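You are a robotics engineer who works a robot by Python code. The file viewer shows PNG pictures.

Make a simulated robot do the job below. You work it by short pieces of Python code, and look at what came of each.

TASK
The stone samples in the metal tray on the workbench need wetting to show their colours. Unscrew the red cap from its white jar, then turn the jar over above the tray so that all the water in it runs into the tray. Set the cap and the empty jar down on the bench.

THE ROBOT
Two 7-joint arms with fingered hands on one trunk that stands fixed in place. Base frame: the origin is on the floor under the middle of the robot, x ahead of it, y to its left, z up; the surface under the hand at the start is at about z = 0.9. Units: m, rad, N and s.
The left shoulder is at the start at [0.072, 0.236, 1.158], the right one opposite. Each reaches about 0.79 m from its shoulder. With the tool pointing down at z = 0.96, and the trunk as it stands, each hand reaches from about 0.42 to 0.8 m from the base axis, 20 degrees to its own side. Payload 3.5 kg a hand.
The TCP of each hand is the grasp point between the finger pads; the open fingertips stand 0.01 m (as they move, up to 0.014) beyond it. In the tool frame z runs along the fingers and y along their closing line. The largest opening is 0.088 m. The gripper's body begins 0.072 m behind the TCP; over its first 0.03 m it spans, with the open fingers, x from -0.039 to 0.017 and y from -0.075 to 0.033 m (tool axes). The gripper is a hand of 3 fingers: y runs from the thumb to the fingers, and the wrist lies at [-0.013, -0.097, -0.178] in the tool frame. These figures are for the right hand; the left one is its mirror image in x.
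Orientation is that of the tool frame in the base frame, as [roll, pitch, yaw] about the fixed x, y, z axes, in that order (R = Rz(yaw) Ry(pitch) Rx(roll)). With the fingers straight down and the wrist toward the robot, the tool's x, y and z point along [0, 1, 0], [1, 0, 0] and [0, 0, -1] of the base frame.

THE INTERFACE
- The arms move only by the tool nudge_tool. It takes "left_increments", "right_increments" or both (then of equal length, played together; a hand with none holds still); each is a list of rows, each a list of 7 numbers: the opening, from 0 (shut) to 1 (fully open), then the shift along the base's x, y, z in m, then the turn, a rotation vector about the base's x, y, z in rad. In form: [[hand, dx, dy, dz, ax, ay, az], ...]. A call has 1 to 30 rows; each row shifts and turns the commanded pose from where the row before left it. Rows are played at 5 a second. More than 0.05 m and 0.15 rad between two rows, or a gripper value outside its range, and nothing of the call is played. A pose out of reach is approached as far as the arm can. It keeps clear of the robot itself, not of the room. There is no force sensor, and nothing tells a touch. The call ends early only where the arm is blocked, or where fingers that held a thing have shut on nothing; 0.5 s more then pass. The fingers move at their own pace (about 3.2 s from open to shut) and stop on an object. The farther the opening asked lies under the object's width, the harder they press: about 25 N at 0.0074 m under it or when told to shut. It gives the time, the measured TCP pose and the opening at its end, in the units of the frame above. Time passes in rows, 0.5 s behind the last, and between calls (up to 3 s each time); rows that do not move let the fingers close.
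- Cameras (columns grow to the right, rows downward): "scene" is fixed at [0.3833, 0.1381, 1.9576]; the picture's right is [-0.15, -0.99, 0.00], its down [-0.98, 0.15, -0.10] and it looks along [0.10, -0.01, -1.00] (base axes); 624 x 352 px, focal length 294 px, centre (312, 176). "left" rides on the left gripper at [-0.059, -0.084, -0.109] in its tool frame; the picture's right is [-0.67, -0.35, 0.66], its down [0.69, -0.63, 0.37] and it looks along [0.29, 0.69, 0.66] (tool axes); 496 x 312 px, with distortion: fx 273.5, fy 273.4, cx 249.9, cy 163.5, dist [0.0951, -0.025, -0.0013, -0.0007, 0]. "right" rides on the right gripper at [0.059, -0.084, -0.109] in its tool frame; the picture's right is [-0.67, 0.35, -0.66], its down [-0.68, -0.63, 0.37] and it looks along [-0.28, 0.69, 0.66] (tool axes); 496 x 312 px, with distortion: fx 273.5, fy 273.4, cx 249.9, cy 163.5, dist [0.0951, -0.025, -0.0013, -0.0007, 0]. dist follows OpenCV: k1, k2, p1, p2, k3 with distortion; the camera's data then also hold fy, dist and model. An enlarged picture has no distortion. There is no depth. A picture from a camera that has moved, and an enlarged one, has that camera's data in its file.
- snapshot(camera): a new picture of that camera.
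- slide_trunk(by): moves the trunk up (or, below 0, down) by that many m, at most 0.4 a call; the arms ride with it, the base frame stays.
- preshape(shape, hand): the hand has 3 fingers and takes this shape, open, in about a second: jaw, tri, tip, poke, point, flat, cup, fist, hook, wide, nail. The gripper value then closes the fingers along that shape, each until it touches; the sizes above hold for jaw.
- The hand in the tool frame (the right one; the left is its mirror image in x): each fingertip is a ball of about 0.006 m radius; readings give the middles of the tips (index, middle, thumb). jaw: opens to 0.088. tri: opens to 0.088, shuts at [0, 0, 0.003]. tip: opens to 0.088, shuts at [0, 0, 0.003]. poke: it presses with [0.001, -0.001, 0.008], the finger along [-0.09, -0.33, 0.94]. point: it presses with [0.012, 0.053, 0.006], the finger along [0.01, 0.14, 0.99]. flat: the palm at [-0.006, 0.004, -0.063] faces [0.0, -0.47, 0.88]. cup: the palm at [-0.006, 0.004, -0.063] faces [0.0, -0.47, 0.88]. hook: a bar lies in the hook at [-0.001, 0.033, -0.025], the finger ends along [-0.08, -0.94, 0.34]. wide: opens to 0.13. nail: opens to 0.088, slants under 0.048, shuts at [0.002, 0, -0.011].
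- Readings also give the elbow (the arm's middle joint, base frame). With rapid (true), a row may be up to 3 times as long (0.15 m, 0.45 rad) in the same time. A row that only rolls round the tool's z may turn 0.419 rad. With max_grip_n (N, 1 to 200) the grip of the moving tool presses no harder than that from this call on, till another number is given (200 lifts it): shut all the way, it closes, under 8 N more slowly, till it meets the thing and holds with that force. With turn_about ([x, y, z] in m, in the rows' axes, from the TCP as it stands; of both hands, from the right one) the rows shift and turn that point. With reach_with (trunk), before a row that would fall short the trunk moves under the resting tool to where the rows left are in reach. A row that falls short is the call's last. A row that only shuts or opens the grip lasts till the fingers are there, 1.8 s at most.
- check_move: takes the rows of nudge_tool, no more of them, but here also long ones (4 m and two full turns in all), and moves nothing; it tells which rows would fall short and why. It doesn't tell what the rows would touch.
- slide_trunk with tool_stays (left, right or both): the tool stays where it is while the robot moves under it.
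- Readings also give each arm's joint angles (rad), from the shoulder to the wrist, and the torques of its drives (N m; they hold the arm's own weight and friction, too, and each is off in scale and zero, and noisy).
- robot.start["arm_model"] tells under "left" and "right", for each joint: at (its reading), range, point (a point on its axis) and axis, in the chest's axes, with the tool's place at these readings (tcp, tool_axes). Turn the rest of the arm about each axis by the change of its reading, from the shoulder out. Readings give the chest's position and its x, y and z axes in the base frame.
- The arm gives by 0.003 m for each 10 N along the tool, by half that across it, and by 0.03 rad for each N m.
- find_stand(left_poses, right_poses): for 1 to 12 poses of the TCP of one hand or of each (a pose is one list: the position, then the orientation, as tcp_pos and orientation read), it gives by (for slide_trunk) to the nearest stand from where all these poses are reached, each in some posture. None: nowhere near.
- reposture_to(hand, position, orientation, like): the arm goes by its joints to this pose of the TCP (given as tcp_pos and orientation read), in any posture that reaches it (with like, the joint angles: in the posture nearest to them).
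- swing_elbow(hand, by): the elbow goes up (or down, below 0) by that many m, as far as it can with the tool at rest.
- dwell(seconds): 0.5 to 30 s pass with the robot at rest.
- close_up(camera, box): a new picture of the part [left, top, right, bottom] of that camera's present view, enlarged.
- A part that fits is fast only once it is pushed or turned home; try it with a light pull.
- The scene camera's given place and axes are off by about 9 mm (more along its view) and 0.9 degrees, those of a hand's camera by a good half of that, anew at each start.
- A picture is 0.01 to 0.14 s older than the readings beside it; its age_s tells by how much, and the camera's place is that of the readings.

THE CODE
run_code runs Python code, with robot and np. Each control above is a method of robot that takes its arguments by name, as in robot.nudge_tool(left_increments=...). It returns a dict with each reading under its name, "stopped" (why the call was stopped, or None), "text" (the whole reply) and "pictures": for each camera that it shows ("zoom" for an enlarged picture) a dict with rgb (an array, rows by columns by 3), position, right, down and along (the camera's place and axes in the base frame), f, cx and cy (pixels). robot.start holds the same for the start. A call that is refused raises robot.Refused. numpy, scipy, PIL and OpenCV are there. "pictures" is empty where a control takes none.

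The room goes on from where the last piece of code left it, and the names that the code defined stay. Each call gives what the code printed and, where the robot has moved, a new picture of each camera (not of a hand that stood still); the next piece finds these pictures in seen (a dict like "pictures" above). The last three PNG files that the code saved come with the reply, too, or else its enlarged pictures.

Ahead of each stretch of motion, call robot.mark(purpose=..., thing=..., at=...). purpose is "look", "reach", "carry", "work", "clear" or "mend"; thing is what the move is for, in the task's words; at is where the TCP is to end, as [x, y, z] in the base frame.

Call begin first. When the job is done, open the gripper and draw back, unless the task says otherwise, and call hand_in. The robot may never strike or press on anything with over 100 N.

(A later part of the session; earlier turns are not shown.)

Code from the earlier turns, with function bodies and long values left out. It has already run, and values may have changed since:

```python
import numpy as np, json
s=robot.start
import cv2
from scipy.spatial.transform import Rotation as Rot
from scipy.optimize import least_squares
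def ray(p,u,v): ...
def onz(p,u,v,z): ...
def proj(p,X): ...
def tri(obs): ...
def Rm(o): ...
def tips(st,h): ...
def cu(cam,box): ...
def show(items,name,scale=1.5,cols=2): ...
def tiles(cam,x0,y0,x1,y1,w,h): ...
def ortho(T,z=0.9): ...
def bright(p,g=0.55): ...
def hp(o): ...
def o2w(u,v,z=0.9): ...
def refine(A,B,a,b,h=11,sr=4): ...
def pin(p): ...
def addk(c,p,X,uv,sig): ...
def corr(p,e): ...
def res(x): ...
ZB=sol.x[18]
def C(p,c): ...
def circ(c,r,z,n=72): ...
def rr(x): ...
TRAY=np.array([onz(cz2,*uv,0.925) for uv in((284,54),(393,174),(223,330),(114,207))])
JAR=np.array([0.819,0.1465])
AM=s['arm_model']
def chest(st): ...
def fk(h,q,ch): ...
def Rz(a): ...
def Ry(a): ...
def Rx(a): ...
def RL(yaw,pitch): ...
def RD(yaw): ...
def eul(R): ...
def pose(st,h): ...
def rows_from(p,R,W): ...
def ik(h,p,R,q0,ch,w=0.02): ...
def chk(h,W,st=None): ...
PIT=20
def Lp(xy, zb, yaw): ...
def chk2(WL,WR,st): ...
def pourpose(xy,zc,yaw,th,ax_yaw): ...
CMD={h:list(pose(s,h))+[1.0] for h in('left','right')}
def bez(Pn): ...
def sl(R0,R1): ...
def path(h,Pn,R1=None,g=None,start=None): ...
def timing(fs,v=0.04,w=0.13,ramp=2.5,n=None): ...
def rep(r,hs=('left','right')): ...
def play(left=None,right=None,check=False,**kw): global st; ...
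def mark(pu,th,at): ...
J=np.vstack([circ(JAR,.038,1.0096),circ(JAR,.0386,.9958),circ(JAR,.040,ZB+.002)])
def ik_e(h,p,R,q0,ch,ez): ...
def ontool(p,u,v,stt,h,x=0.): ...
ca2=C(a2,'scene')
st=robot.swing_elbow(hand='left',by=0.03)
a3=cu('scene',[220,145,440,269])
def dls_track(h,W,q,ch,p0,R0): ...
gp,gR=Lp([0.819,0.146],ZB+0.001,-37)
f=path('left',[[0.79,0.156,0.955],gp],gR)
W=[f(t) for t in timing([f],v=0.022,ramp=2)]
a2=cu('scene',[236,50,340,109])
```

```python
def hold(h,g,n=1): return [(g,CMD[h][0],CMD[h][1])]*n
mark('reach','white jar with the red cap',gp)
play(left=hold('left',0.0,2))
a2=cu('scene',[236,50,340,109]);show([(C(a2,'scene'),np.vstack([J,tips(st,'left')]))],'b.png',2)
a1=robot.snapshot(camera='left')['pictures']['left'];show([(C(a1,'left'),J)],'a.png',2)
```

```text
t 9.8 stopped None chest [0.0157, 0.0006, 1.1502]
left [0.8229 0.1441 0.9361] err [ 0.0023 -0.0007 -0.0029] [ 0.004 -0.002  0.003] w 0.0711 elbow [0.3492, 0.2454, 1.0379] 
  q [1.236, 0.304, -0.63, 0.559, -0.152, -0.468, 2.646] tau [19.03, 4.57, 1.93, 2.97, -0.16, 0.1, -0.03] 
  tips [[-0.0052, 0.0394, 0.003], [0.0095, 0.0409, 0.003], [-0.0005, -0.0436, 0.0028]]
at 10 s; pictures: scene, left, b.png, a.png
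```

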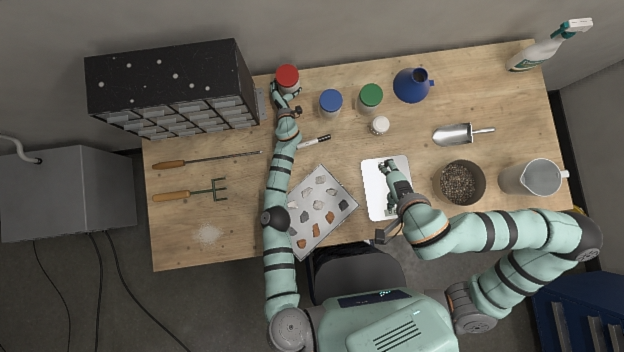

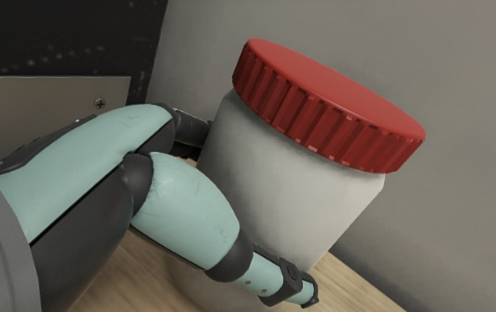

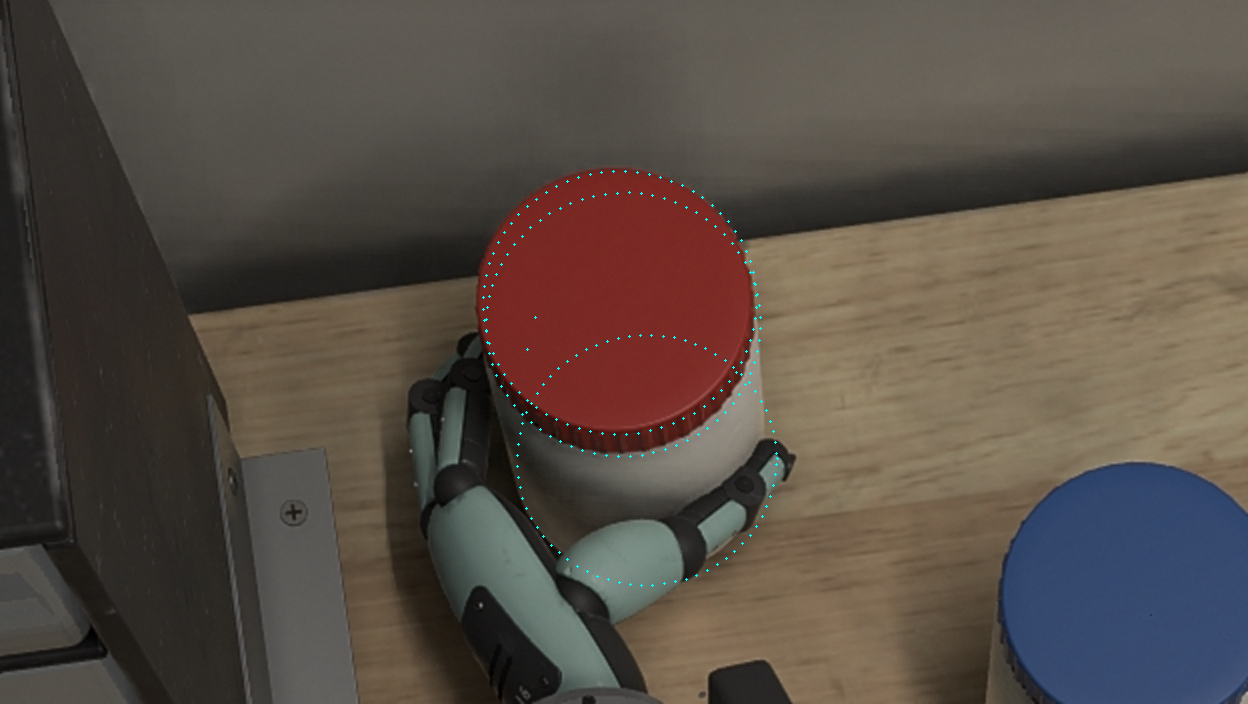

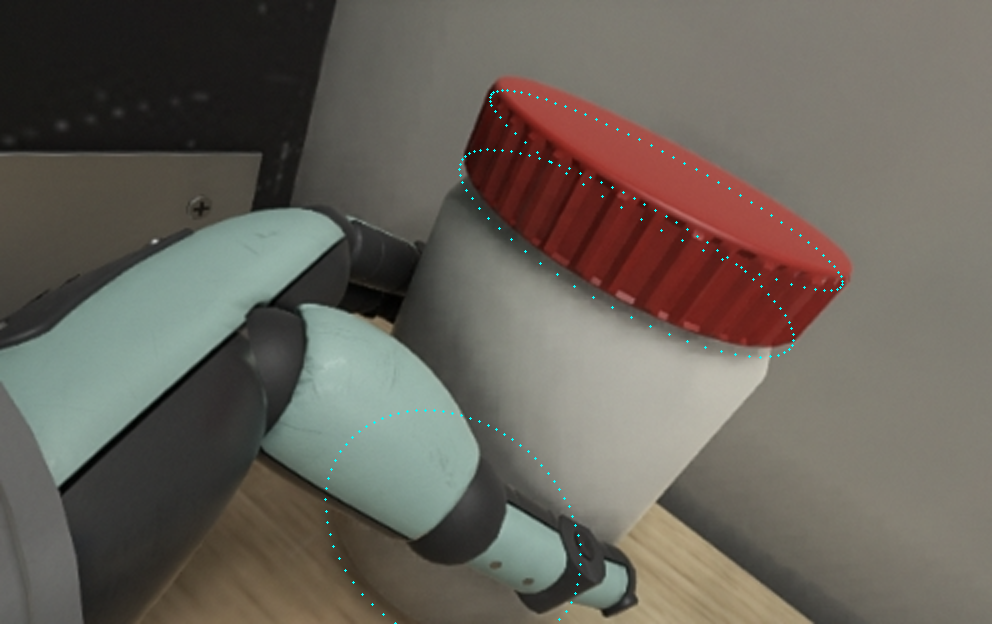

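```python
st_grasp=st;pic_grasp=a1
mark('carry','white jar with the red cap',gp+[0,0,0.13])
st=robot.slide_trunk(by=0.13);rep(st);print(st['chest axes'],st['trunk travel left (down, up)'])
```

```text
t 10.7 stopped None chest [0.0112, -0.0003, 1.1671]
left [0.8249 0.1442 0.9527] err [ 0.0043 -0.0006  0.0137] [0.003 0.001 0.001] w 0.071 elbow [0.3523, 0.2184, 1.0763] 
  q [1.304, 0.234, -0.646, 0.328, -0.29, -0.333, 2.74] tau [20.95, 4.88, 1.51, 3.29, -0.13, 0.07, -0.02] 
  tips [[-0.0052, 0.0394, 0.003], [0.0095, 0.0409, 0.003], [0.0007, -0.0428, 0.0034]]
right [ 0.403  -0.0502  1.2693] err [ 0.0011 -0.0017  0.0157] [0.001 0.004 0.001] w 0.0876 elbow [0.2495, -0.3427, 1.4025] 
  q [2.409, 1.009, -1.381, 1.906, 2.372, -1.906, 2.04] tau [10.65, 2.55, 4.75, -5.0, -0.46, -0.31, 0.01] 
  tips [[0.004, 0.0486, 0.0017], [-0.0087, 0.05, 0.0031], [0.0005, -0.0504, 0.0014]]
[[0.9926, 0.0001, -0.1212], [0.0, 1.0, 0.0004], [0.1212, -0.0004, 0.9926]] [-0.244, 0.21]
at 11 s; pictures: scene, right, left
```

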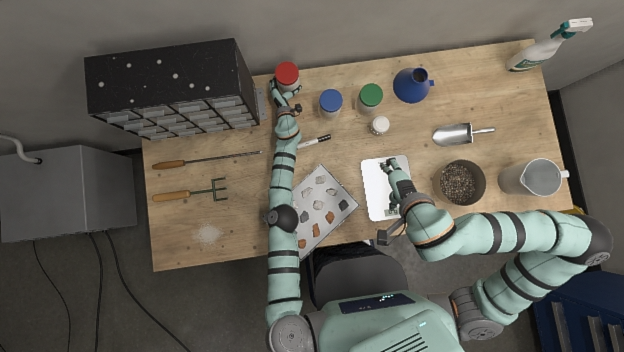

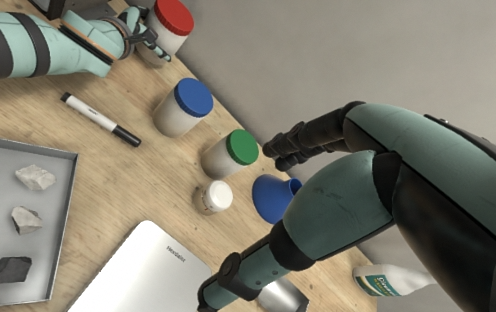

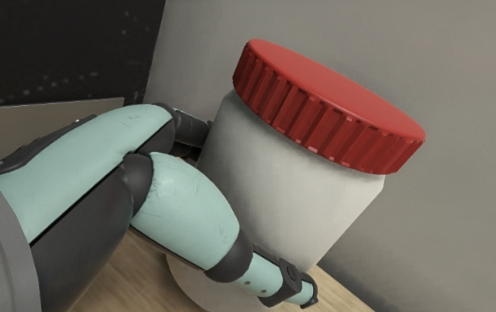

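```python
print(st['text'][:300])
def sync(h,rot=False):
    p,R=pose(st,h);CMD[h][0]=p
    if rot: CMD[h][1]=R
sync('left');sync('right')
goal=np.array([0.735,0.145,1.04])
f=path('left',[[0.80,0.145,1.02],goal],RL(-42,PIT))
W=[f(t) for t in timing([f],v=0.03,ramp=2)]
mark('carry','white jar with the red cap',goal)
play(left=W)
st=robot.slide_trunk(by=0.12,tool_stays='both');rep(st);print(st['chest axes'],st['trunk travel left (down, up)'])
```

```text
clock: 10.7
left_tcp_pos: [0.8249, 0.1442, 0.9527]
left_orientation: [3.138, 1.219, 2.493]
left_width: 0.071
left_shape: wide
left_fingertips: [[-0.0052, 0.0394, 0.003], [0.0095, 0.0409, 0.003], [0.0007, -0.0428, 0.0034]]
left_joint angles: [1.304, 0.234, -0.646, 0.328, -0.29, -0.333, 2.74]
left_joi
t 12.6 stopped None chest [0.0093, 0.0007, 1.1673]
left [0.7305 0.1464 1.0424] err [-0.0045  0.0014  0.0024] [ 0.003  0.005 -0.001] w 0.071 elbow [0.3065, 0.3469, 1.0245] 
  q [0.986, 0.583, -0.557, 1.431, 0.353, -0.997, 2.463] tau [18.05, 5.86, 3.8, 2.94, -0.31, 0.35, -0.06] 
  tips [[-0.0052, 0.0394, 0.003], [0.0095, 0.0409, 0.003], [0.0007, -0.0428, 0.0034]]
t 15.0 stopped None chest [-0.0193, -0.0001, 1.2878]
left [0.7323 0.146  1.0413] err [-0.0027  0.001   0.0013] [ 0.001  0.006 -0.001] w 0.0709 elbow [0.275, 0.3024, 1.1218] 
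  q [0.871, 0.393, -0.635, 0.983, -0.075, -0.56, 2.567] tau [18.58, 4.94, 3.01, 3.65, -0.18, 0.17, -0.08] 
  tips [[-0.0052, 0.0394, 0.003], [0.0095, 0.0409, 0.003], [0.0007, -0.0428, 0.0034]]
right [ 0.4032 -0.0493  1.2696] err [0.0002 0.0009 0.0003] [0.001 0.002 0.001] w 0.0876 elbow [0.262, -0.3454, 1.4815] 
  q [2.084, 0.948, -1.464, 2.096, 1.991, -1.689, 2.136] tau [12.06, 3.8, 5.45, -4.33, -0.45, -0.32, -0.04] 
  tips [[0.004, 0.0486, 0.0017], [-0.0087, 0.05, 0.0031], [0.0005, -0.0504, 0.0014]]
[[0.9996, 0.0, -0.0271], [0.0, 1.0, -0.0002], [0.0271, 0.0002, 0.9996]] [-0.364, 0.09]
at 15 s; pictures: scene, left
```

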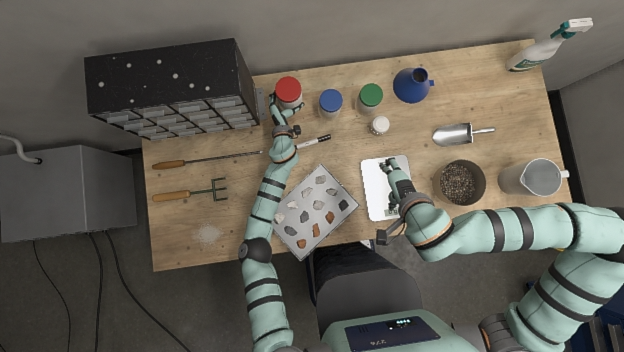

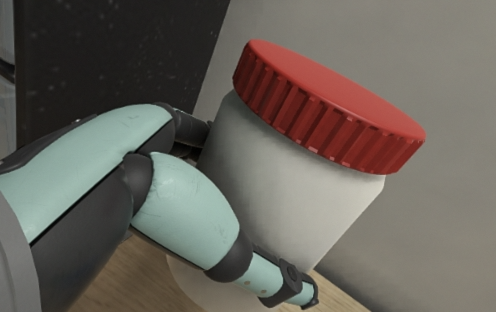

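```python
def redcont(p):
    im=p['rgb'].astype(float);m=((im[...,0]-im[...,1])/(im[...,0]+im[...,1]+8)>0.27)&(im[...,2]>0.55*im[...,1])
    m=cv2.morphologyEx(m.astype(np.uint8),cv2.MORPH_CLOSE,np.ones((5,5),np.uint8))
    cs,_=cv2.findContours(m,cv2.RETR_EXTERNAL,cv2.CHAIN_APPROX_NONE);c=max(cs,key=cv2.contourArea)
    hull=cv2.convexHull(c);c=c[:,0];h,w=m.shape
    k=[abs(cv2.pointPolygonTest(hull,(float(u),float(v)),True))<1.5 and 1<u<w-2 and 1<v<h-2 for u,v in c]
    c=c[k];return c[::max(1,len(c)//80)].astype(float)
def cyl(c,ax,R,H,n=72):
    ax=np.array(ax)/np.linalg.norm(ax);u=np.cross(ax,[.3,.9,.1]);u/=np.linalg.norm(u);v=np.cross(ax,u);a=np.linspace(0,2*np.pi,n,endpoint=False)
    ring=c+R*(np.outer(np.cos(a),u)+np.outer(np.sin(a),v));return np.vstack([ring,ring-ax*H])
ANG=np.linspace(0,2*np.pi,240,endpoint=False);DIR=np.stack([np.cos(ANG),np.sin(ANG)])
def sil(p,c,X):
    sup=(proj(p,X)@DIR).max(0);return ((c@DIR-sup).max(1)+.5)*np.linalg.norm(X.mean(0)-p['position'])/p['f']
def fitcap(pics,c0,R=None,H=None,ax0=(0,0,1),tw=0.02):
    cs=[redcont(p) for p in pics]
    def f(x):
        X=cyl(x[:3],[x[3],x[4],1],x[5],x[6])
        return np.concatenate([sil(p,c,X) for p,c in zip(pics,cs)]+[[(x[3]-ax0[0])*tw,(x[4]-ax0[1])*tw,(x[5]-R)*30 if R else 0,(x[6]-H)*30 if H else 0]])*1000
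    o=least_squares(f,np.r_[c0,0,0,R or .0385,H or .015],loss='soft_l1',f_scale=.5,x_scale=.01);return o.x,np.sqrt(np.mean(o.fun**2))
x,e=fitcap([C(a2,'scene'),C(pic_grasp,'left')],[.8195,.148,1.011]);print(x,e)
p,R=pose(st_grasp,'left');print('in tool',R.T@(x[:3]-p),R.T@np.array([x[3],x[4],1]))
b1=cu('scene',[236,62,340,121]);b2=robot.snapshot(camera='left')['pictures']['left']
p,R=pose(st,'left')
x,e=fitcap([C(b1,'scene'),C(b2,'left')],p+[0,0,.075]);print(x,e);print('in tool',R.T@(x[:3]-p),R.T@np.array([x[3],x[4],1]))
import re
pr,Rr=pose(st,'right')
for xy,ly,zb in(([0.50,0.02],-70,.96),([0.45,0.03],-75,.96),([0.42,0.0],-75,.96),([0.42,0.06],-75,.96),([0.38,0.04],-80,.96),([0.45,0.03],-75,1.0)):
    hd=(1,*Lp(xy,zb,ly));Wp=np.r_[xy,zb+.105];o=[]
    for sg in(-1,1):
        WR=[(1,pr,Rr)]+[(1,Wp,RD(sg*10*i)) for i in range(0,26)]
        t=chk2([hd]*27,WR,st);m=re.search(r'(\w+) hand would fall short.*?\(row (\d+): ([^;]*)',t)
        o.append((m.group(1),sg*10*(int(m.group(2))-3),m.group(3)[:30]) if m else 'all')
    print(xy,zb,o)
```

```text
[ 0.8192  0.1476  1.0121 -0.0006  0.0001  0.038   0.0148] 0.5276087144779967
in tool [-0.0696  0.0009 -0.0307] [-0.9393  0.0041 -0.3432]
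[0.7291 0.1487 1.1151 0.0035 0.0021 0.038  0.0139] 0.4485023528762334
in tool [-0.0677 -0.0004 -0.0295] [-0.9382  0.0006 -0.3462]
[0.5, 0.02] 0.96 [('right', -70, "the arm would meet the robot's"), ('right', 140, 'the arm is stretched')]
[0.45, 0.03] 0.96 [('right', -60, "the arm would meet the robot's"), ('right', 200, "the arm would meet the robot's")]
[0.42, 0.0] 0.96 [('right', -60, "the arm would meet the robot's"), 'all']
[0.42, 0.06] 0.96 [('right', -50, "the arm would meet the robot's"), 'all']
[0.38, 0.04] 0.96 [('right', -40, "the arm would meet the robot's"), 'all']
[0.45, 0.03] 1.0 [('right', -60, "the arm would meet the robot's"), 'all']
at 15 s; pictures: scene, 113_zoom.png
```

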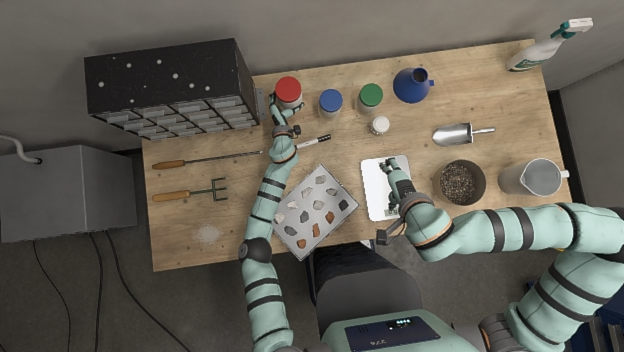

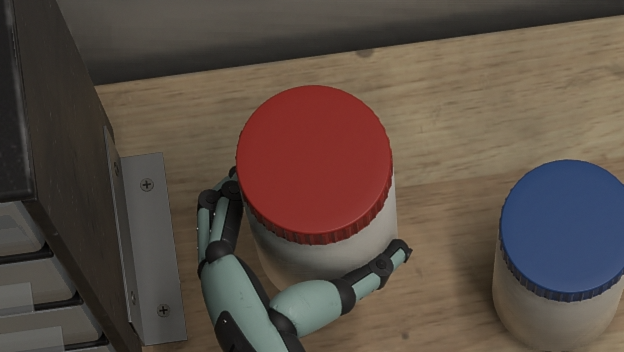

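```python
CAPT=np.array([-0.0687,0.0002,-0.030]);AXT=np.array([-0.939,0.002,-0.344]);AXT/=np.linalg.norm(AXT)
def Lcap(c,yaw):
    R=RL(yaw,PIT);return np.array(c)-R@CAPT,R
for xy,ly,zt,a0 in(([0.42,0.04],-75,1.08,-45),([0.42,0.06],-75,1.08,-45),([0.40,0.04],-80,1.08,-35),([0.42,0.0],-75,1.08,-50),([0.43,0.04],-75,1.12,-45),([0.40,0.08],-80,1.10,-30)):
    hd=(1,*Lcap([*xy,zt],ly));Wp=np.r_[xy,zt-.006]
    A=list(range(a0,400,17))[:28]
    WR=[(1,pr,Rr),(1,Wp+[0,0,.06],RD(a0))]+[(1,Wp,RD(a)) for a in A]
    t=chk2([hd]*len(WR),WR,st);m=re.search(r'(\w+) hand would fall short.*?\(row (\d+): ([^;]*)',t)
    print(xy,zt,a0,(m.group(1),A[int(m.group(2))-4],m.group(3)[:40]) if m else 'all')
xy=[0.42,0.05];Wp=np.r_[xy,1.075]
WR=[(1,pr+(Wp-pr)*t,RD(-45*t)) for t in np.linspace(0,1,6)]+[(1,Wp,RD(a)) for a in range(-45,300,10)]
for k,(q,P,e) in enumerate(dls_track('right',WR,st['right_joint angles'],chest(st),0,0)):
    if k>=5 and k%3==2: print(-45+(k-5)*10,np.round(q,2),np.round(P[3],3),np.round(P[5],3),round(e,3))
lp,lR=Lcap([*xy,1.08],-75);f=path('left',[lp],lR);W=[f(t) for t in timing([f])]
for q,P,e in dls_track('left',W,st['left_joint angles'],chest(st),0,0)[::2]: print(np.round(q,2),np.round(P[3],3),np.round(P[4],3),np.round(P[5],3),round(e,4))
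```

```text
[0.42, 0.04] 1.08 -45 ('right', 176, 'joint 5 at its end (1 is at the shoulder')
[0.42, 0.06] 1.08 -45 ('right', 176, 'joint 5 at its end (1 is at the shoulder')
[0.4, 0.04] 1.08 -35 ('right', 169, 'joint 5 at its end (1 is at the shoulder')
[0.42, 0.0] 1.08 -50 all
[0.43, 0.04] 1.12 -45 ('right', 159, 'joint 5 at its end (1 is at the shoulder')
[0.4, 0.08] 1.1 -30 ('right', 174, 'joint 5 at its end (1 is at the shoulder')
-45 [ 2.09  0.14 -1.93  1.53  2.15 -1.65  2.98] [ 0.298 -0.122  1.417] [0.343 0.109 1.253] 0.0
-15 [ 2.04  0.25 -1.88  1.7   1.85 -1.55  2.78] [ 0.31  -0.156  1.417] [0.327 0.079 1.253] 0.0
15 [ 1.92  0.43 -1.81  1.88  1.45 -1.35  2.34] [ 0.326 -0.217  1.401] [0.325 0.029 1.253] 0.0
45 [ 1.8   0.59 -1.75  1.92  1.24 -1.    1.7 ] [ 0.329 -0.272  1.381] [ 0.348 -0.016  1.253] 0.0
75 [ 1.79  0.65 -1.79  1.82  1.53 -0.57  0.72] [ 0.326 -0.292  1.382] [ 0.391 -0.043  1.253] 0.0
105 [ 1.57  0.63 -1.52  1.61  2.2  -0.87 -0.34] [ 0.333 -0.303  1.321] [ 0.441 -0.045  1.253] 0.0
135 [ 1.5   0.48 -1.38  1.32  2.56 -1.37 -0.83] [ 0.339 -0.266  1.289] [ 0.486 -0.022  1.253] 0.0
165 [ 1.54  0.28 -1.36  1.    2.81 -1.89 -1.13] [ 0.338 -0.205  1.284] [0.513 0.021 1.253] 0.0
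195 [ 1.45 -0.   -0.97  0.69  2.84 -2.74 -1.02] [ 0.317 -0.135  1.246] [0.516 0.072 1.247] 0.014
225 [ 1.63 -0.34 -1.26  0.05  2.84 -2.84 -1.77] [ 0.261 -0.036  1.264] [0.497 0.122 1.222] 0.037
255 [ 1.72 -0.38 -1.52  0.05  2.84 -2.84 -2.3 ] [ 0.25  -0.023  1.272] [0.478 0.15  1.248] 0.03
285 [ 1.84 -0.38 -1.07  0.05  2.07 -2.68 -2.98] [ 0.244 -0.013  1.313] [0.467 0.168 1.31 ] 0.096
[ 0.87  0.39 -0.64  0.97 -0.09 -0.53  2.57] [0.273 0.299 1.121] [0.363 0.276 1.097] [0.536 0.188 1.088] 0.0
[ 0.71  0.49 -0.68  1.3  -0.   -0.61  2.53] [0.239 0.339 1.097] [0.325 0.303 1.079] [0.483 0.19  1.082] 0.0
[ 0.57  0.59 -0.73  1.6   0.03 -0.64  2.51] [0.2   0.374 1.082] [0.281 0.325 1.065] [0.421 0.191 1.073] 0.0003
[ 0.45  0.67 -0.77  1.82  0.01 -0.63  2.49] [0.164 0.399 1.073] [0.238 0.34  1.057] [0.361 0.19  1.065] 0.0
[ 0.34  0.73 -0.83  1.99 -0.03 -0.59  2.45] [0.131 0.416 1.069] [0.198 0.35  1.05 ] [0.305 0.188 1.057] 0.0
[ 0.3   0.74 -0.86  2.05 -0.06 -0.58  2.44] [0.119 0.422 1.067] [0.182 0.352 1.048] [0.283 0.186 1.054] 0.0001
at 15 s; pictures: scene
```

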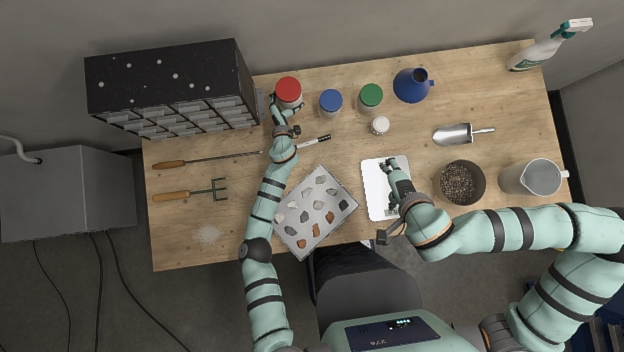

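```python
import time
t0=time.time()
for zt in(1.08,1.065):
 for xy in([0.42,0.0],[0.40,0.0],[0.42,-0.03],[0.39,-0.03],[0.44,-0.02],[0.41,0.02]):
  o=[]
  for a0 in(-50,-35,-20):
    hd=(1,*Lcap([*xy,zt],-78));Wp=np.r_[xy,zt-.006]
    A=list(range(a0,400,16))[:28]
    WR=[(1,pr,Rr),(1,Wp+[0,0,.05],RD(a0))]+[(1,Wp,RD(a)) for a in A]
    t=chk2([hd]*len(WR),WR,st);m=re.search(r'(\w+) hand would fall short.*?\(row (\d+): ([^;]*)',t)
    o.append((a0,m.group(1)[0],m.group(2),A[int(m.group(2))-4],m.group(3)[:16]) if m else (a0,t[:22]))
  print(xy,zt,o)
print(time.time()-t0)
```

```text
[0.42, 0.0] 1.08 [(-50, 'every row is in reach'), (-35, 'every row is in reach'), (-20, 'every row is in reach')]
[0.4, 0.0] 1.08 [(-50, 'every row is in reach'), (-35, 'every row is in reach'), (-20, 'every row is in reach')]
[0.42, -0.03] 1.08 [(-50, 'every row is in reach'), (-35, 'every row is in reach'), (-20, 'every row is in reach')]
[0.39, -0.03] 1.08 [(-50, 'every row is in reach'), (-35, 'every row is in reach'), (-20, 'every row is in reach')]
[0.44, -0.02] 1.08 [(-50, 'every row is in reach'), (-35, 'every row is in reach'), (-20, 'every row is in reach')]
[0.41, 0.02] 1.08 [(-50, 'every row is in reach'), (-35, 'every row is in reach'), (-20, 'every row is in reach')]
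[0.42, 0.0] 1.065 [(-50, 'every row is in reach'), (-35, 'every row is in reach'), (-20, 'every row is in reach')]
[0.4, 0.0] 1.065 [(-50, 'every row is in reach'), (-35, 'every row is in reach'), (-20, 'every row is in reach')]
[0.42, -0.03] 1.065 [(-50, 'every row is in reach'), (-35, 'every row is in reach'), (-20, 'every row is in reach')]
[0.39, -0.03] 1.065 [(-50, 'r', '3', 382, 'the arm would me'), (-35, 'every row is in reach'), (-20, 'every row is in reach')]
[0.44, -0.02] 1.065 [(-50, 'every row is in reach'), (-35, 'every row is in reach'), (-20, 'every row is in reach')]
[0.41, 0.02] 1.065 [(-50, 'every row is in reach'), (-35, 'every row is in reach'), (-20, 'every row is in reach')]
28.671230792999268
at 15 s; pictures: scene
```

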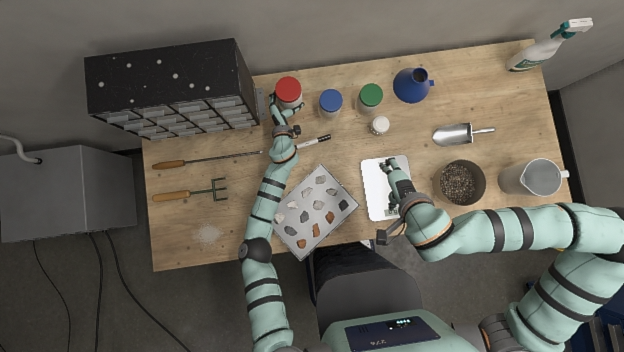

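```python
sync('left');sync('right')
WK=np.array([0.41,-0.01,1.08]);A0=-40
lp,lR=Lcap(WK,-78)
fl_=path('left',[[0.56,0.13,1.04],lp],lR)
rp=WK+[0,0,0.04]
fr_=path('right',[[0.405,-0.03,1.23],rp],RD(A0),1.0)
T=timing([fl_,fr_],v=0.035,w=0.1)
mark('carry','white jar, to under the hand that takes the red cap',lp)
play(left=[fl_(t) for t in T],right=[fr_(t) for t in T])
b1=cu('scene',[300,155,404,214]);b2=robot.snapshot(camera='left')['pictures']['left'];b3=robot.snapshot(camera='right')['pictures']['right']
p,R=pose(st,'left');capc=p+R@CAPT;print('cap',capc,R@AXT)
X=cyl(capc,R@AXT,.038,.0148)
show([(C(b1,'scene'),X),(C(b2,'left'),np.vstack([X,tips(st,'right')])),(C(b3,'right'),X)],'a.png',1.4)
```

```text
t 19.0 stopped None chest [-0.021, 0.0001, 1.2903]
left [ 0.4092 -0.0162  1.0079] err [-0.0016 -0.0016  0.0027] [0.005 0.001 0.001] w 0.0709 elbow [0.1382, 0.3832, 1.0508] 
  q [0.363, 0.599, -0.937, 2.028, -0.038, -0.688, 2.403] tau [9.81, 2.37, 3.18, 3.74, -0.24, 0.39, 0.01] 
  tips [[-0.0049, 0.0393, 0.0024], [0.0089, 0.0402, 0.003], [-0.0006, -0.0441, 0.0024]]
right [ 0.4075 -0.0108  1.1231] err [-0.0025 -0.0008  0.0031] [-0.002 -0.006  0.   ] w 0.0876 elbow [0.2996, -0.1997, 1.456] 
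  q [2.114, 0.433, -1.855, 1.868, 2.065, -1.721, 3.004] tau [13.16, 6.62, 4.26, -3.61, -0.43, -0.41, 0.01] 
  tips [[0.004, 0.0486, 0.0017], [-0.0087, 0.05, 0.0031], [0.0005, -0.0504, 0.0014]]
cap [ 0.4085 -0.0119  1.0827] [ 0.0027 -0.0021  1.    ]
at 19 s; pictures: scene, right, left, a.png
```

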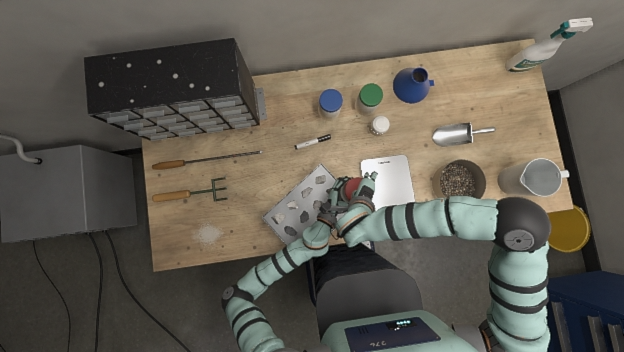

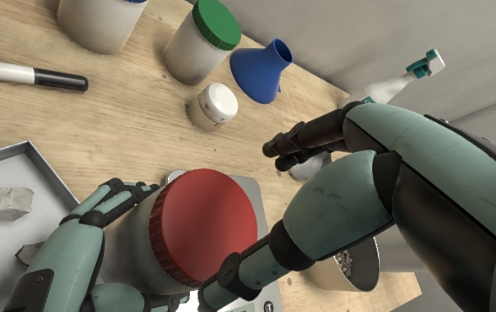

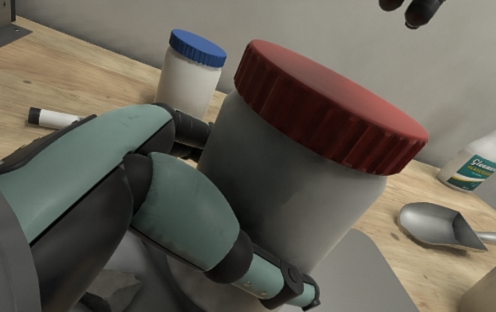

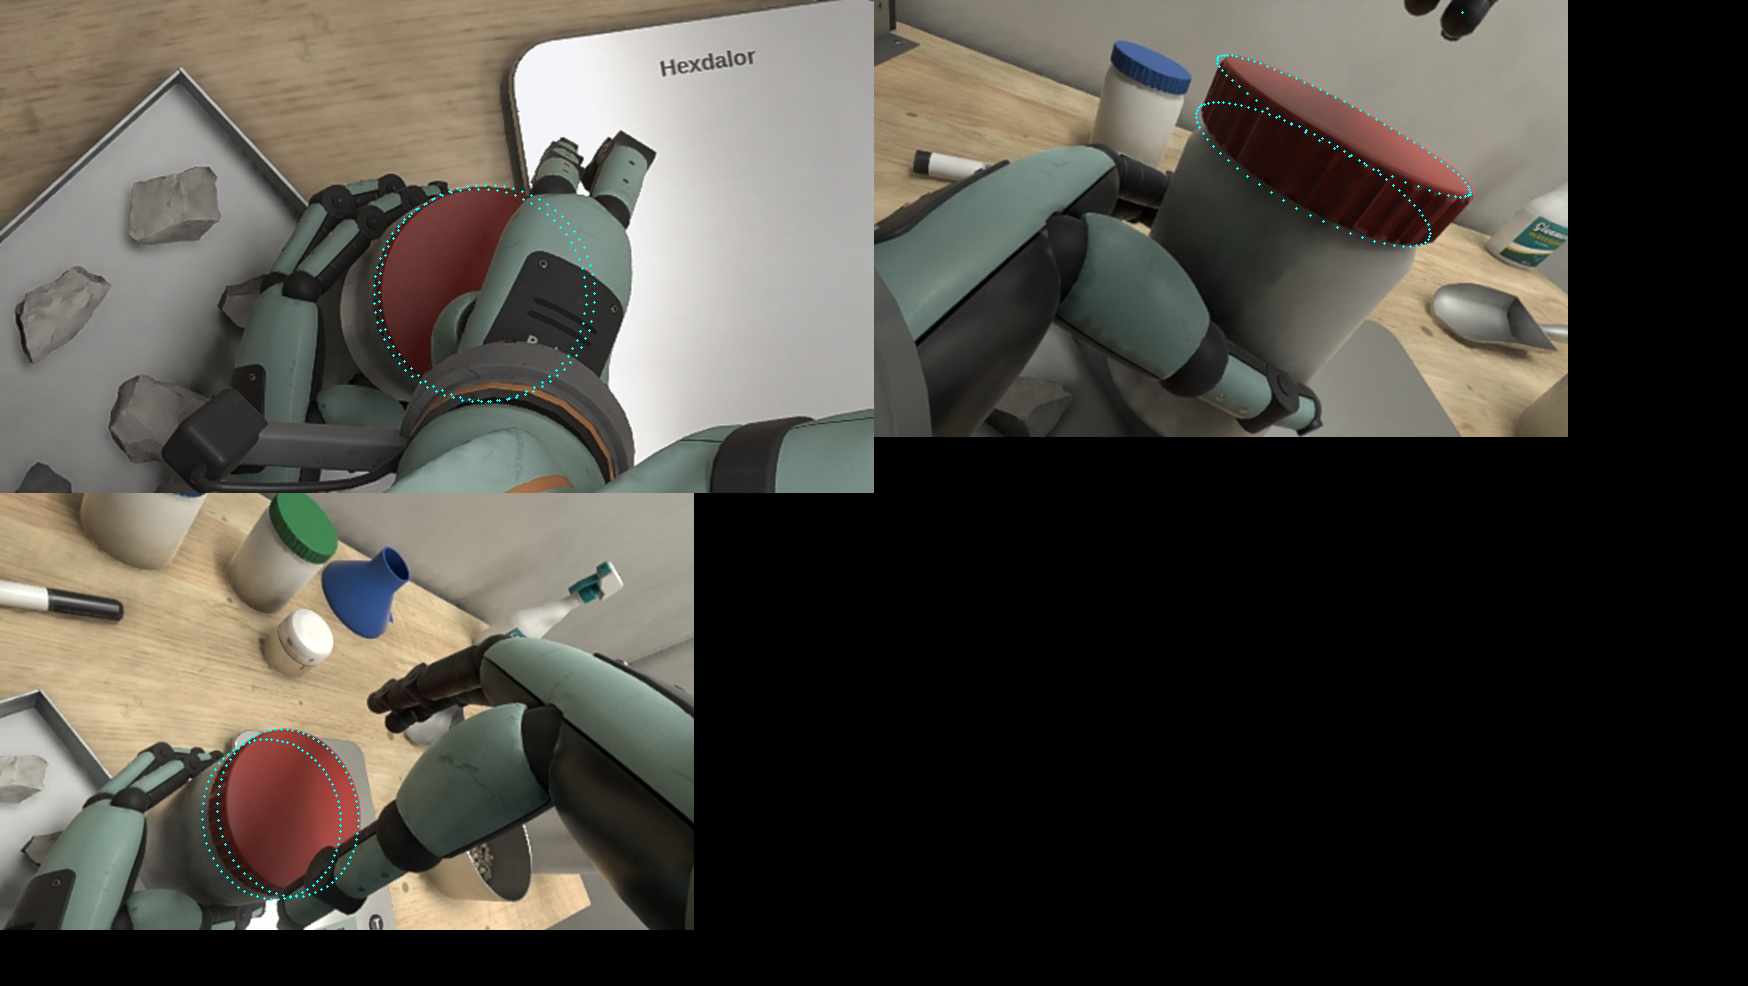

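```python
b3=cu('right',[110,160,310,295])
x,e=fitcap([C(b2,'left'),C(b3,'right')],capc);print(x,e)
x2,e=fitcap([C(b2,'left')],capc,R=.038,H=.0145);print(x2,e)
x3,e=fitcap([C(b3,'right')],capc,R=.038,H=.0145);print(x3,e)
X=cyl(x[:3],[x[3],x[4],1],x[5],x[6])
show([(C(b1,'scene'),X),(C(b2,'left'),np.vstack([X,tips(st,'right')])),(C(b3,'right'),X)],'a.png',1.4)
for a0 in(-40,-35):
    Wp=x[:3]-[0,0,.005];A=list(range(a0,420,16))[:29]
    print(a0,A[-1],chk('right',[(1,Wp,RD(a)) for a in A],st)[:300])
```

```text
[ 0.4092 -0.0142  1.0814 -0.0117  0.0112  0.0379  0.0124] 1.1519380445704785
[ 0.4088 -0.0136  1.0835 -0.0061  0.0021  0.038   0.0145] 0.5304065975534845
[ 0.411  -0.0172  1.0764 -0.0155  0.0598  0.038   0.0145] 1.1214156878868666
-40 408 every row is in reach
-35 413 every row is in reach
at 19 s; pictures: scene, a.png
```

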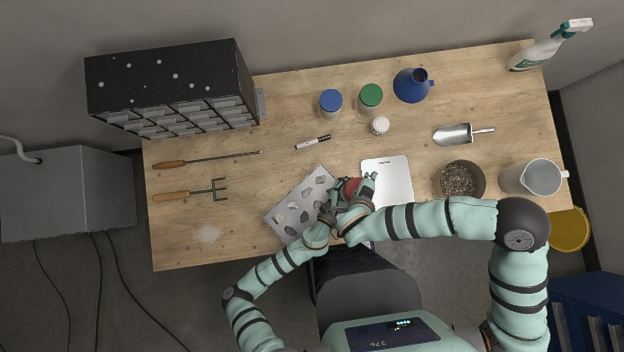

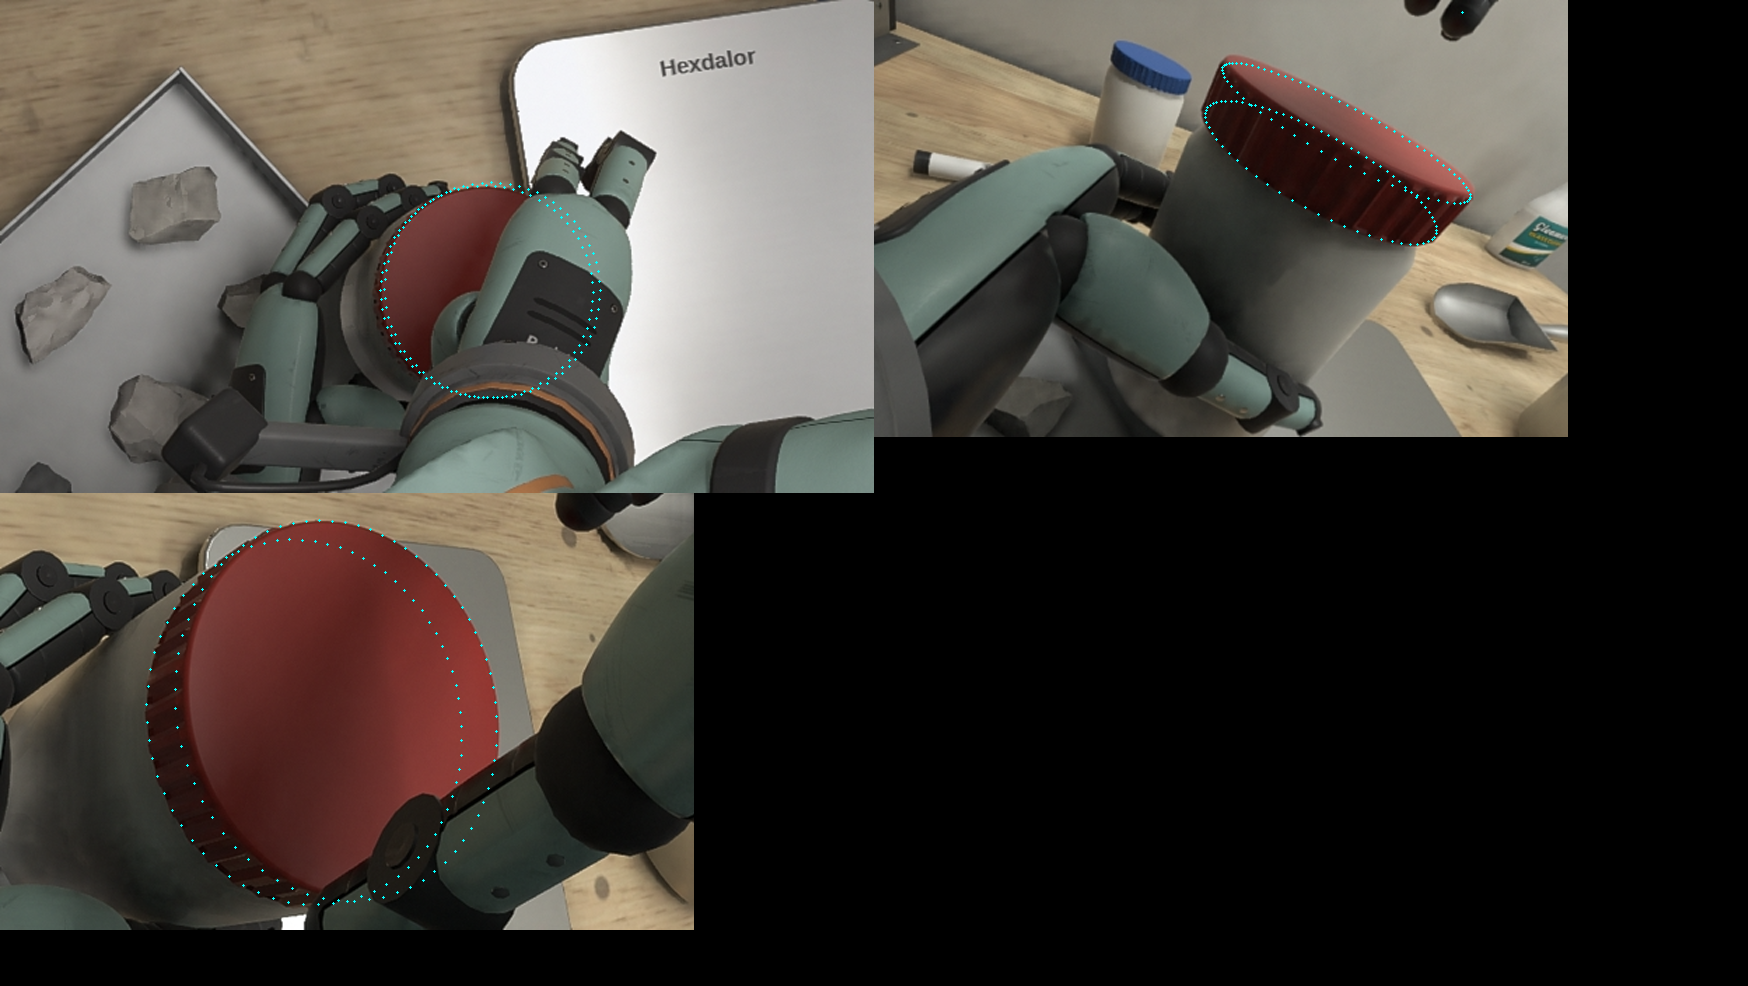

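```python
sync('right');A0=-35
cp=np.array([0.409,-0.0137,1.0775])
f=path('right',[cp+[0,0,.02],cp],RD(A0),1.0)
mark('reach','red cap',cp)
play(right=[f(t) for t in timing([f],v=0.018,ramp=1.5)]);rep(st,['left'])
def look():
    global b1,b2,b3
    b2=robot.snapshot(camera='left')['pictures']['left'];b3=robot.snapshot(camera='right')['pictures']['right']
    show([(bright(C(b2,'left'),.7),tips(st,'right')),(bright(C(b3,'right'),.7),tips(st,'right'))],'a.png',2,1)
look()
```

```text
t 20.2 stopped None chest [-0.0199, 0.0012, 1.2885]
right [ 0.4092 -0.0146  1.0774] err [ 0.0002 -0.0009 -0.0001] [-0.002  0.001  0.003] w 0.0876 elbow [0.3194, -0.2052, 1.4248] 
  q [2.0, 0.415, -1.878, 1.892, 1.89, -1.681, 2.997] tau [13.19, 5.96, 4.54, -2.84, -0.48, -0.39, -0.03] 
  tips [[0.004, 0.0486, 0.0017], [-0.0087, 0.05, 0.0031], [0.0005, -0.0504, 0.0014]]
t 20.2 stopped None chest [-0.0199, 0.0012, 1.2885]
left [ 0.4093 -0.016   1.0079] err [-0.0015 -0.0014  0.0027] [0.005 0.001 0.001] w 0.0709 elbow [0.1382, 0.3832, 1.0508] 
  q [0.365, 0.599, -0.937, 2.032, -0.035, -0.691, 2.403] tau [9.06, 1.82, 3.32, 3.95, -0.28, 0.31, -0.01] 
  tips [[-0.0049, 0.0393, 0.0024], [0.0089, 0.0402, 0.003], [-0.0006, -0.0441, 0.0024]]
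at 20 s; pictures: scene, right, a.png
```

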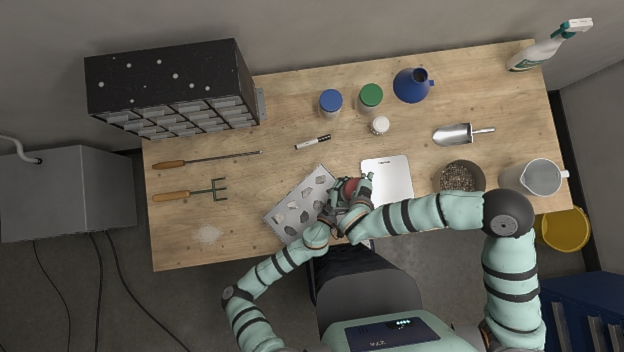

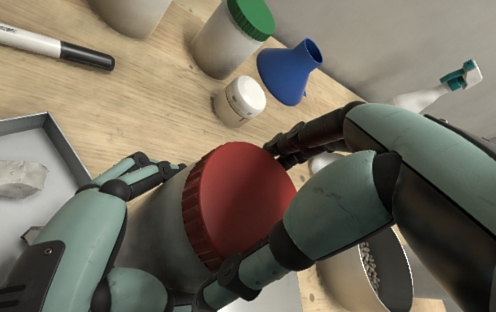

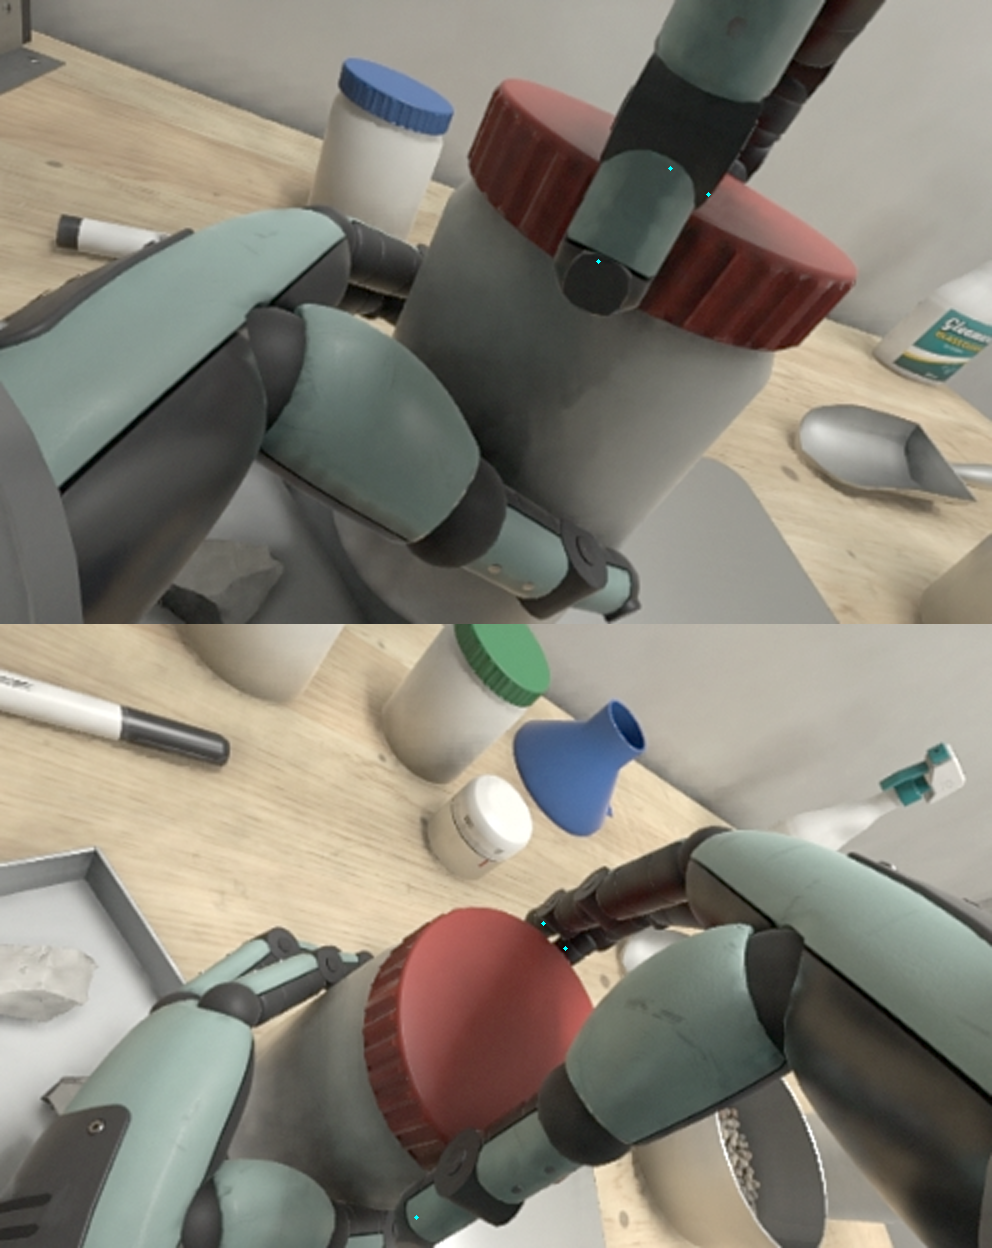

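```python
mark('reach','red cap',cp)
play(right=hold('right',0.0,2));rep(st,['left']);look()
st_cap=st
```

```text
t 21.8 stopped None chest [-0.0199, 0.0011, 1.2885]
right [ 0.4089 -0.0145  1.0776] err [-0.0001 -0.0008  0.0001] [-0.002  0.001  0.003] w 0.0705 elbow [0.3162, -0.2043, 1.4231] 
  q [2.0, 0.415, -1.878, 1.892, 1.89, -1.681, 2.998] tau [12.9, 6.63, 4.4, -3.4, -0.71, -0.64, -0.01] 
  tips [[0.0048, 0.0388, 0.0048], [-0.0094, 0.0389, 0.0037], [0.0, -0.0423, 0.0026]]
t 21.8 stopped None chest [-0.0199, 0.0011, 1.2885]
left [ 0.4095 -0.0162  1.0077] err [-0.0013 -0.0016  0.0025] [0.006 0.006 0.002] w 0.072 elbow [0.1391, 0.3834, 1.05] 
  q [0.367, 0.6, -0.939, 2.032, -0.03, -0.693, 2.403] tau [9.43, 2.49, 2.73, 4.27, -0.19, 0.35, -0.11] 
  tips [[-0.0052, 0.0392, 0.0047], [0.0094, 0.0397, 0.0037], [0.0002, -0.0453, 0.002]]
at 22 s; pictures: scene, right, a.png
```

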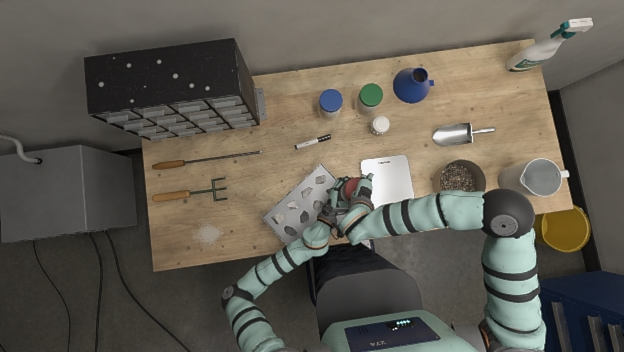

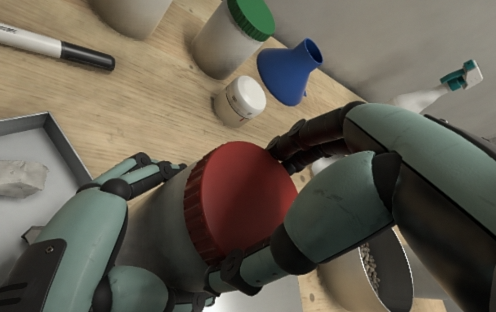

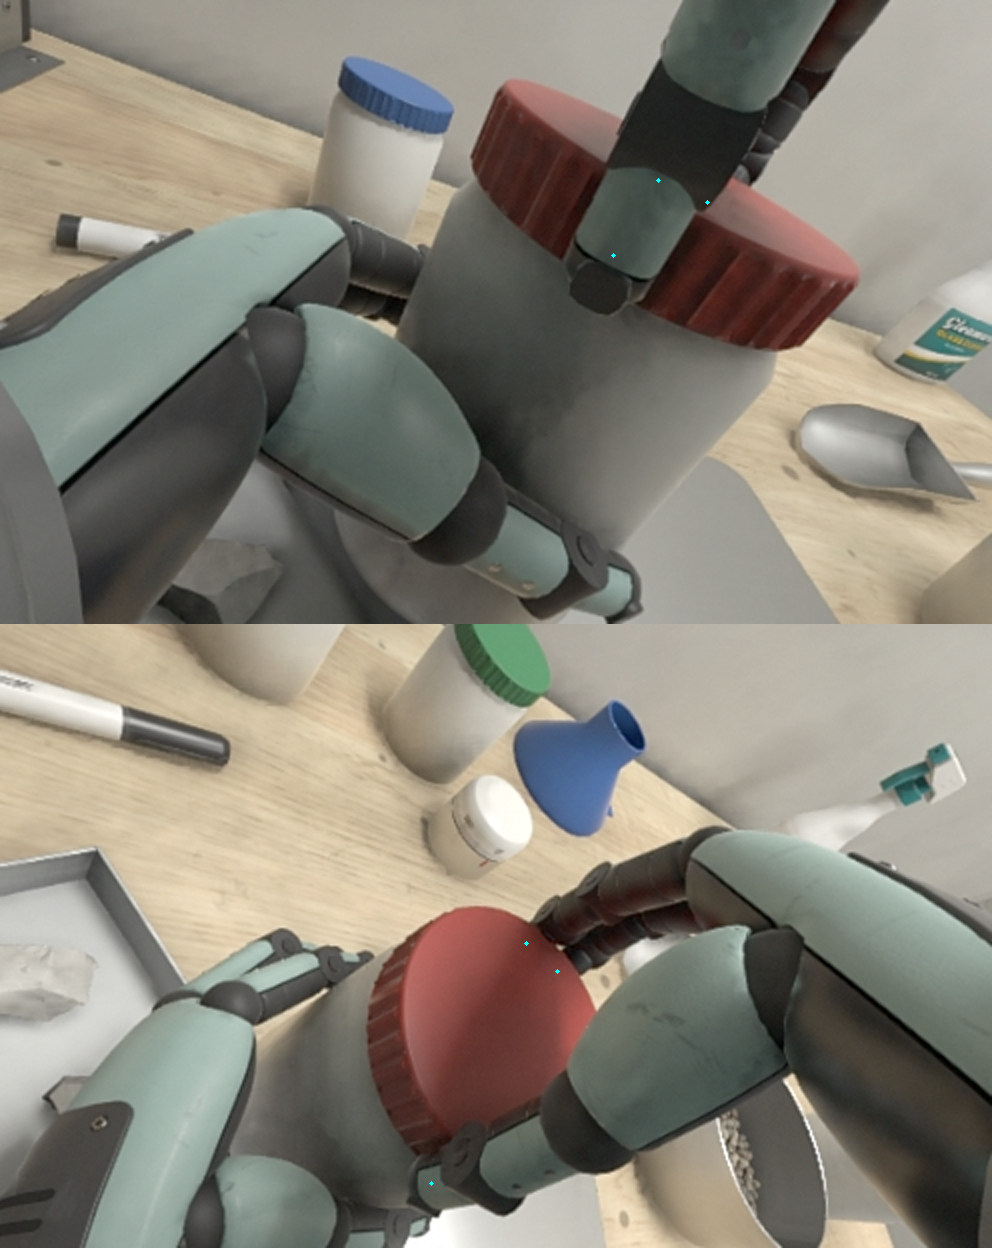

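```python
def enh(p):
    g=cv2.cvtColor(p['rgb'],cv2.COLOR_RGB2GRAY).astype(np.float32);g=np.log(g+8);d=cv2.GaussianBlur(g,(0,0),1.2)-cv2.GaussianBlur(g,(0,0),10)
    q=dict(p);q['rgb']=np.repeat(np.clip(128+d*2000,0,255).astype(np.uint8)[...,None],3,2);return q
BOX=[190,70,440,227]
j0=cu('left',BOX);k0=cu('right',[150,130,350,256])
OFF=np.array([0,-0.0013,0]);axis_c=CMD['right'][0]+CMD['right'][1]@OFF
def turnW(a,b,rise=0.003/360):
    n=int(np.ceil(np.radians(b-a)/0.146));return [(0.,axis_c-RD(t)@OFF+[0,0,rise*(t-A0)],RD(t)) for t in np.linspace(a,b,n+1)[1:]]
mark('work','unscrew the red cap',axis_c)
play(right=turnW(-35,80));rep(st,['left'])
j1=cu('left',BOX);k1=cu('right',[150,130,350,256])
show([bright(j0),bright(j1),enh(j0),enh(j1),bright(k0),bright(k1)],'a.png',1.4)
```

```text
t 25.0 stopped None chest [-0.0194, -0.0015, 1.289]
right [ 0.408  -0.0115  1.0788] err [-0.0002  0.0002  0.0003] [ 0.01   0.001 -0.006] w 0.0697 elbow [0.304, -0.3616, 1.3686] 
  q [1.674, 0.873, -1.71, 1.909, 1.92, -0.595, 0.016] tau [13.95, 3.54, 6.24, -1.81, -0.05, -0.03, -0.01] 
  tips [[0.0048, 0.0388, 0.0048], [-0.009, 0.0385, 0.0027], [0.0014, -0.0416, 0.003]]
t 25.0 stopped None chest [-0.0194, -0.0015, 1.289]
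left [ 0.4089 -0.0165  1.0087] err [-0.0019 -0.0019  0.0035] [ 0.004  0.001 -0.002] w 0.071 elbow [0.1391, 0.3834, 1.05] 
  q [0.365, 0.6, -0.937, 2.032, -0.035, -0.686, 2.402] tau [8.67, 2.46, 3.5, 3.27, -0.29, 0.11, -0.05] 
  tips [[-0.0058, 0.0379, 0.0029], [0.0084, 0.0391, 0.0037], [0.0019, -0.0452, 0.0027]]
at 25 s; pictures: scene, right, a.png
```

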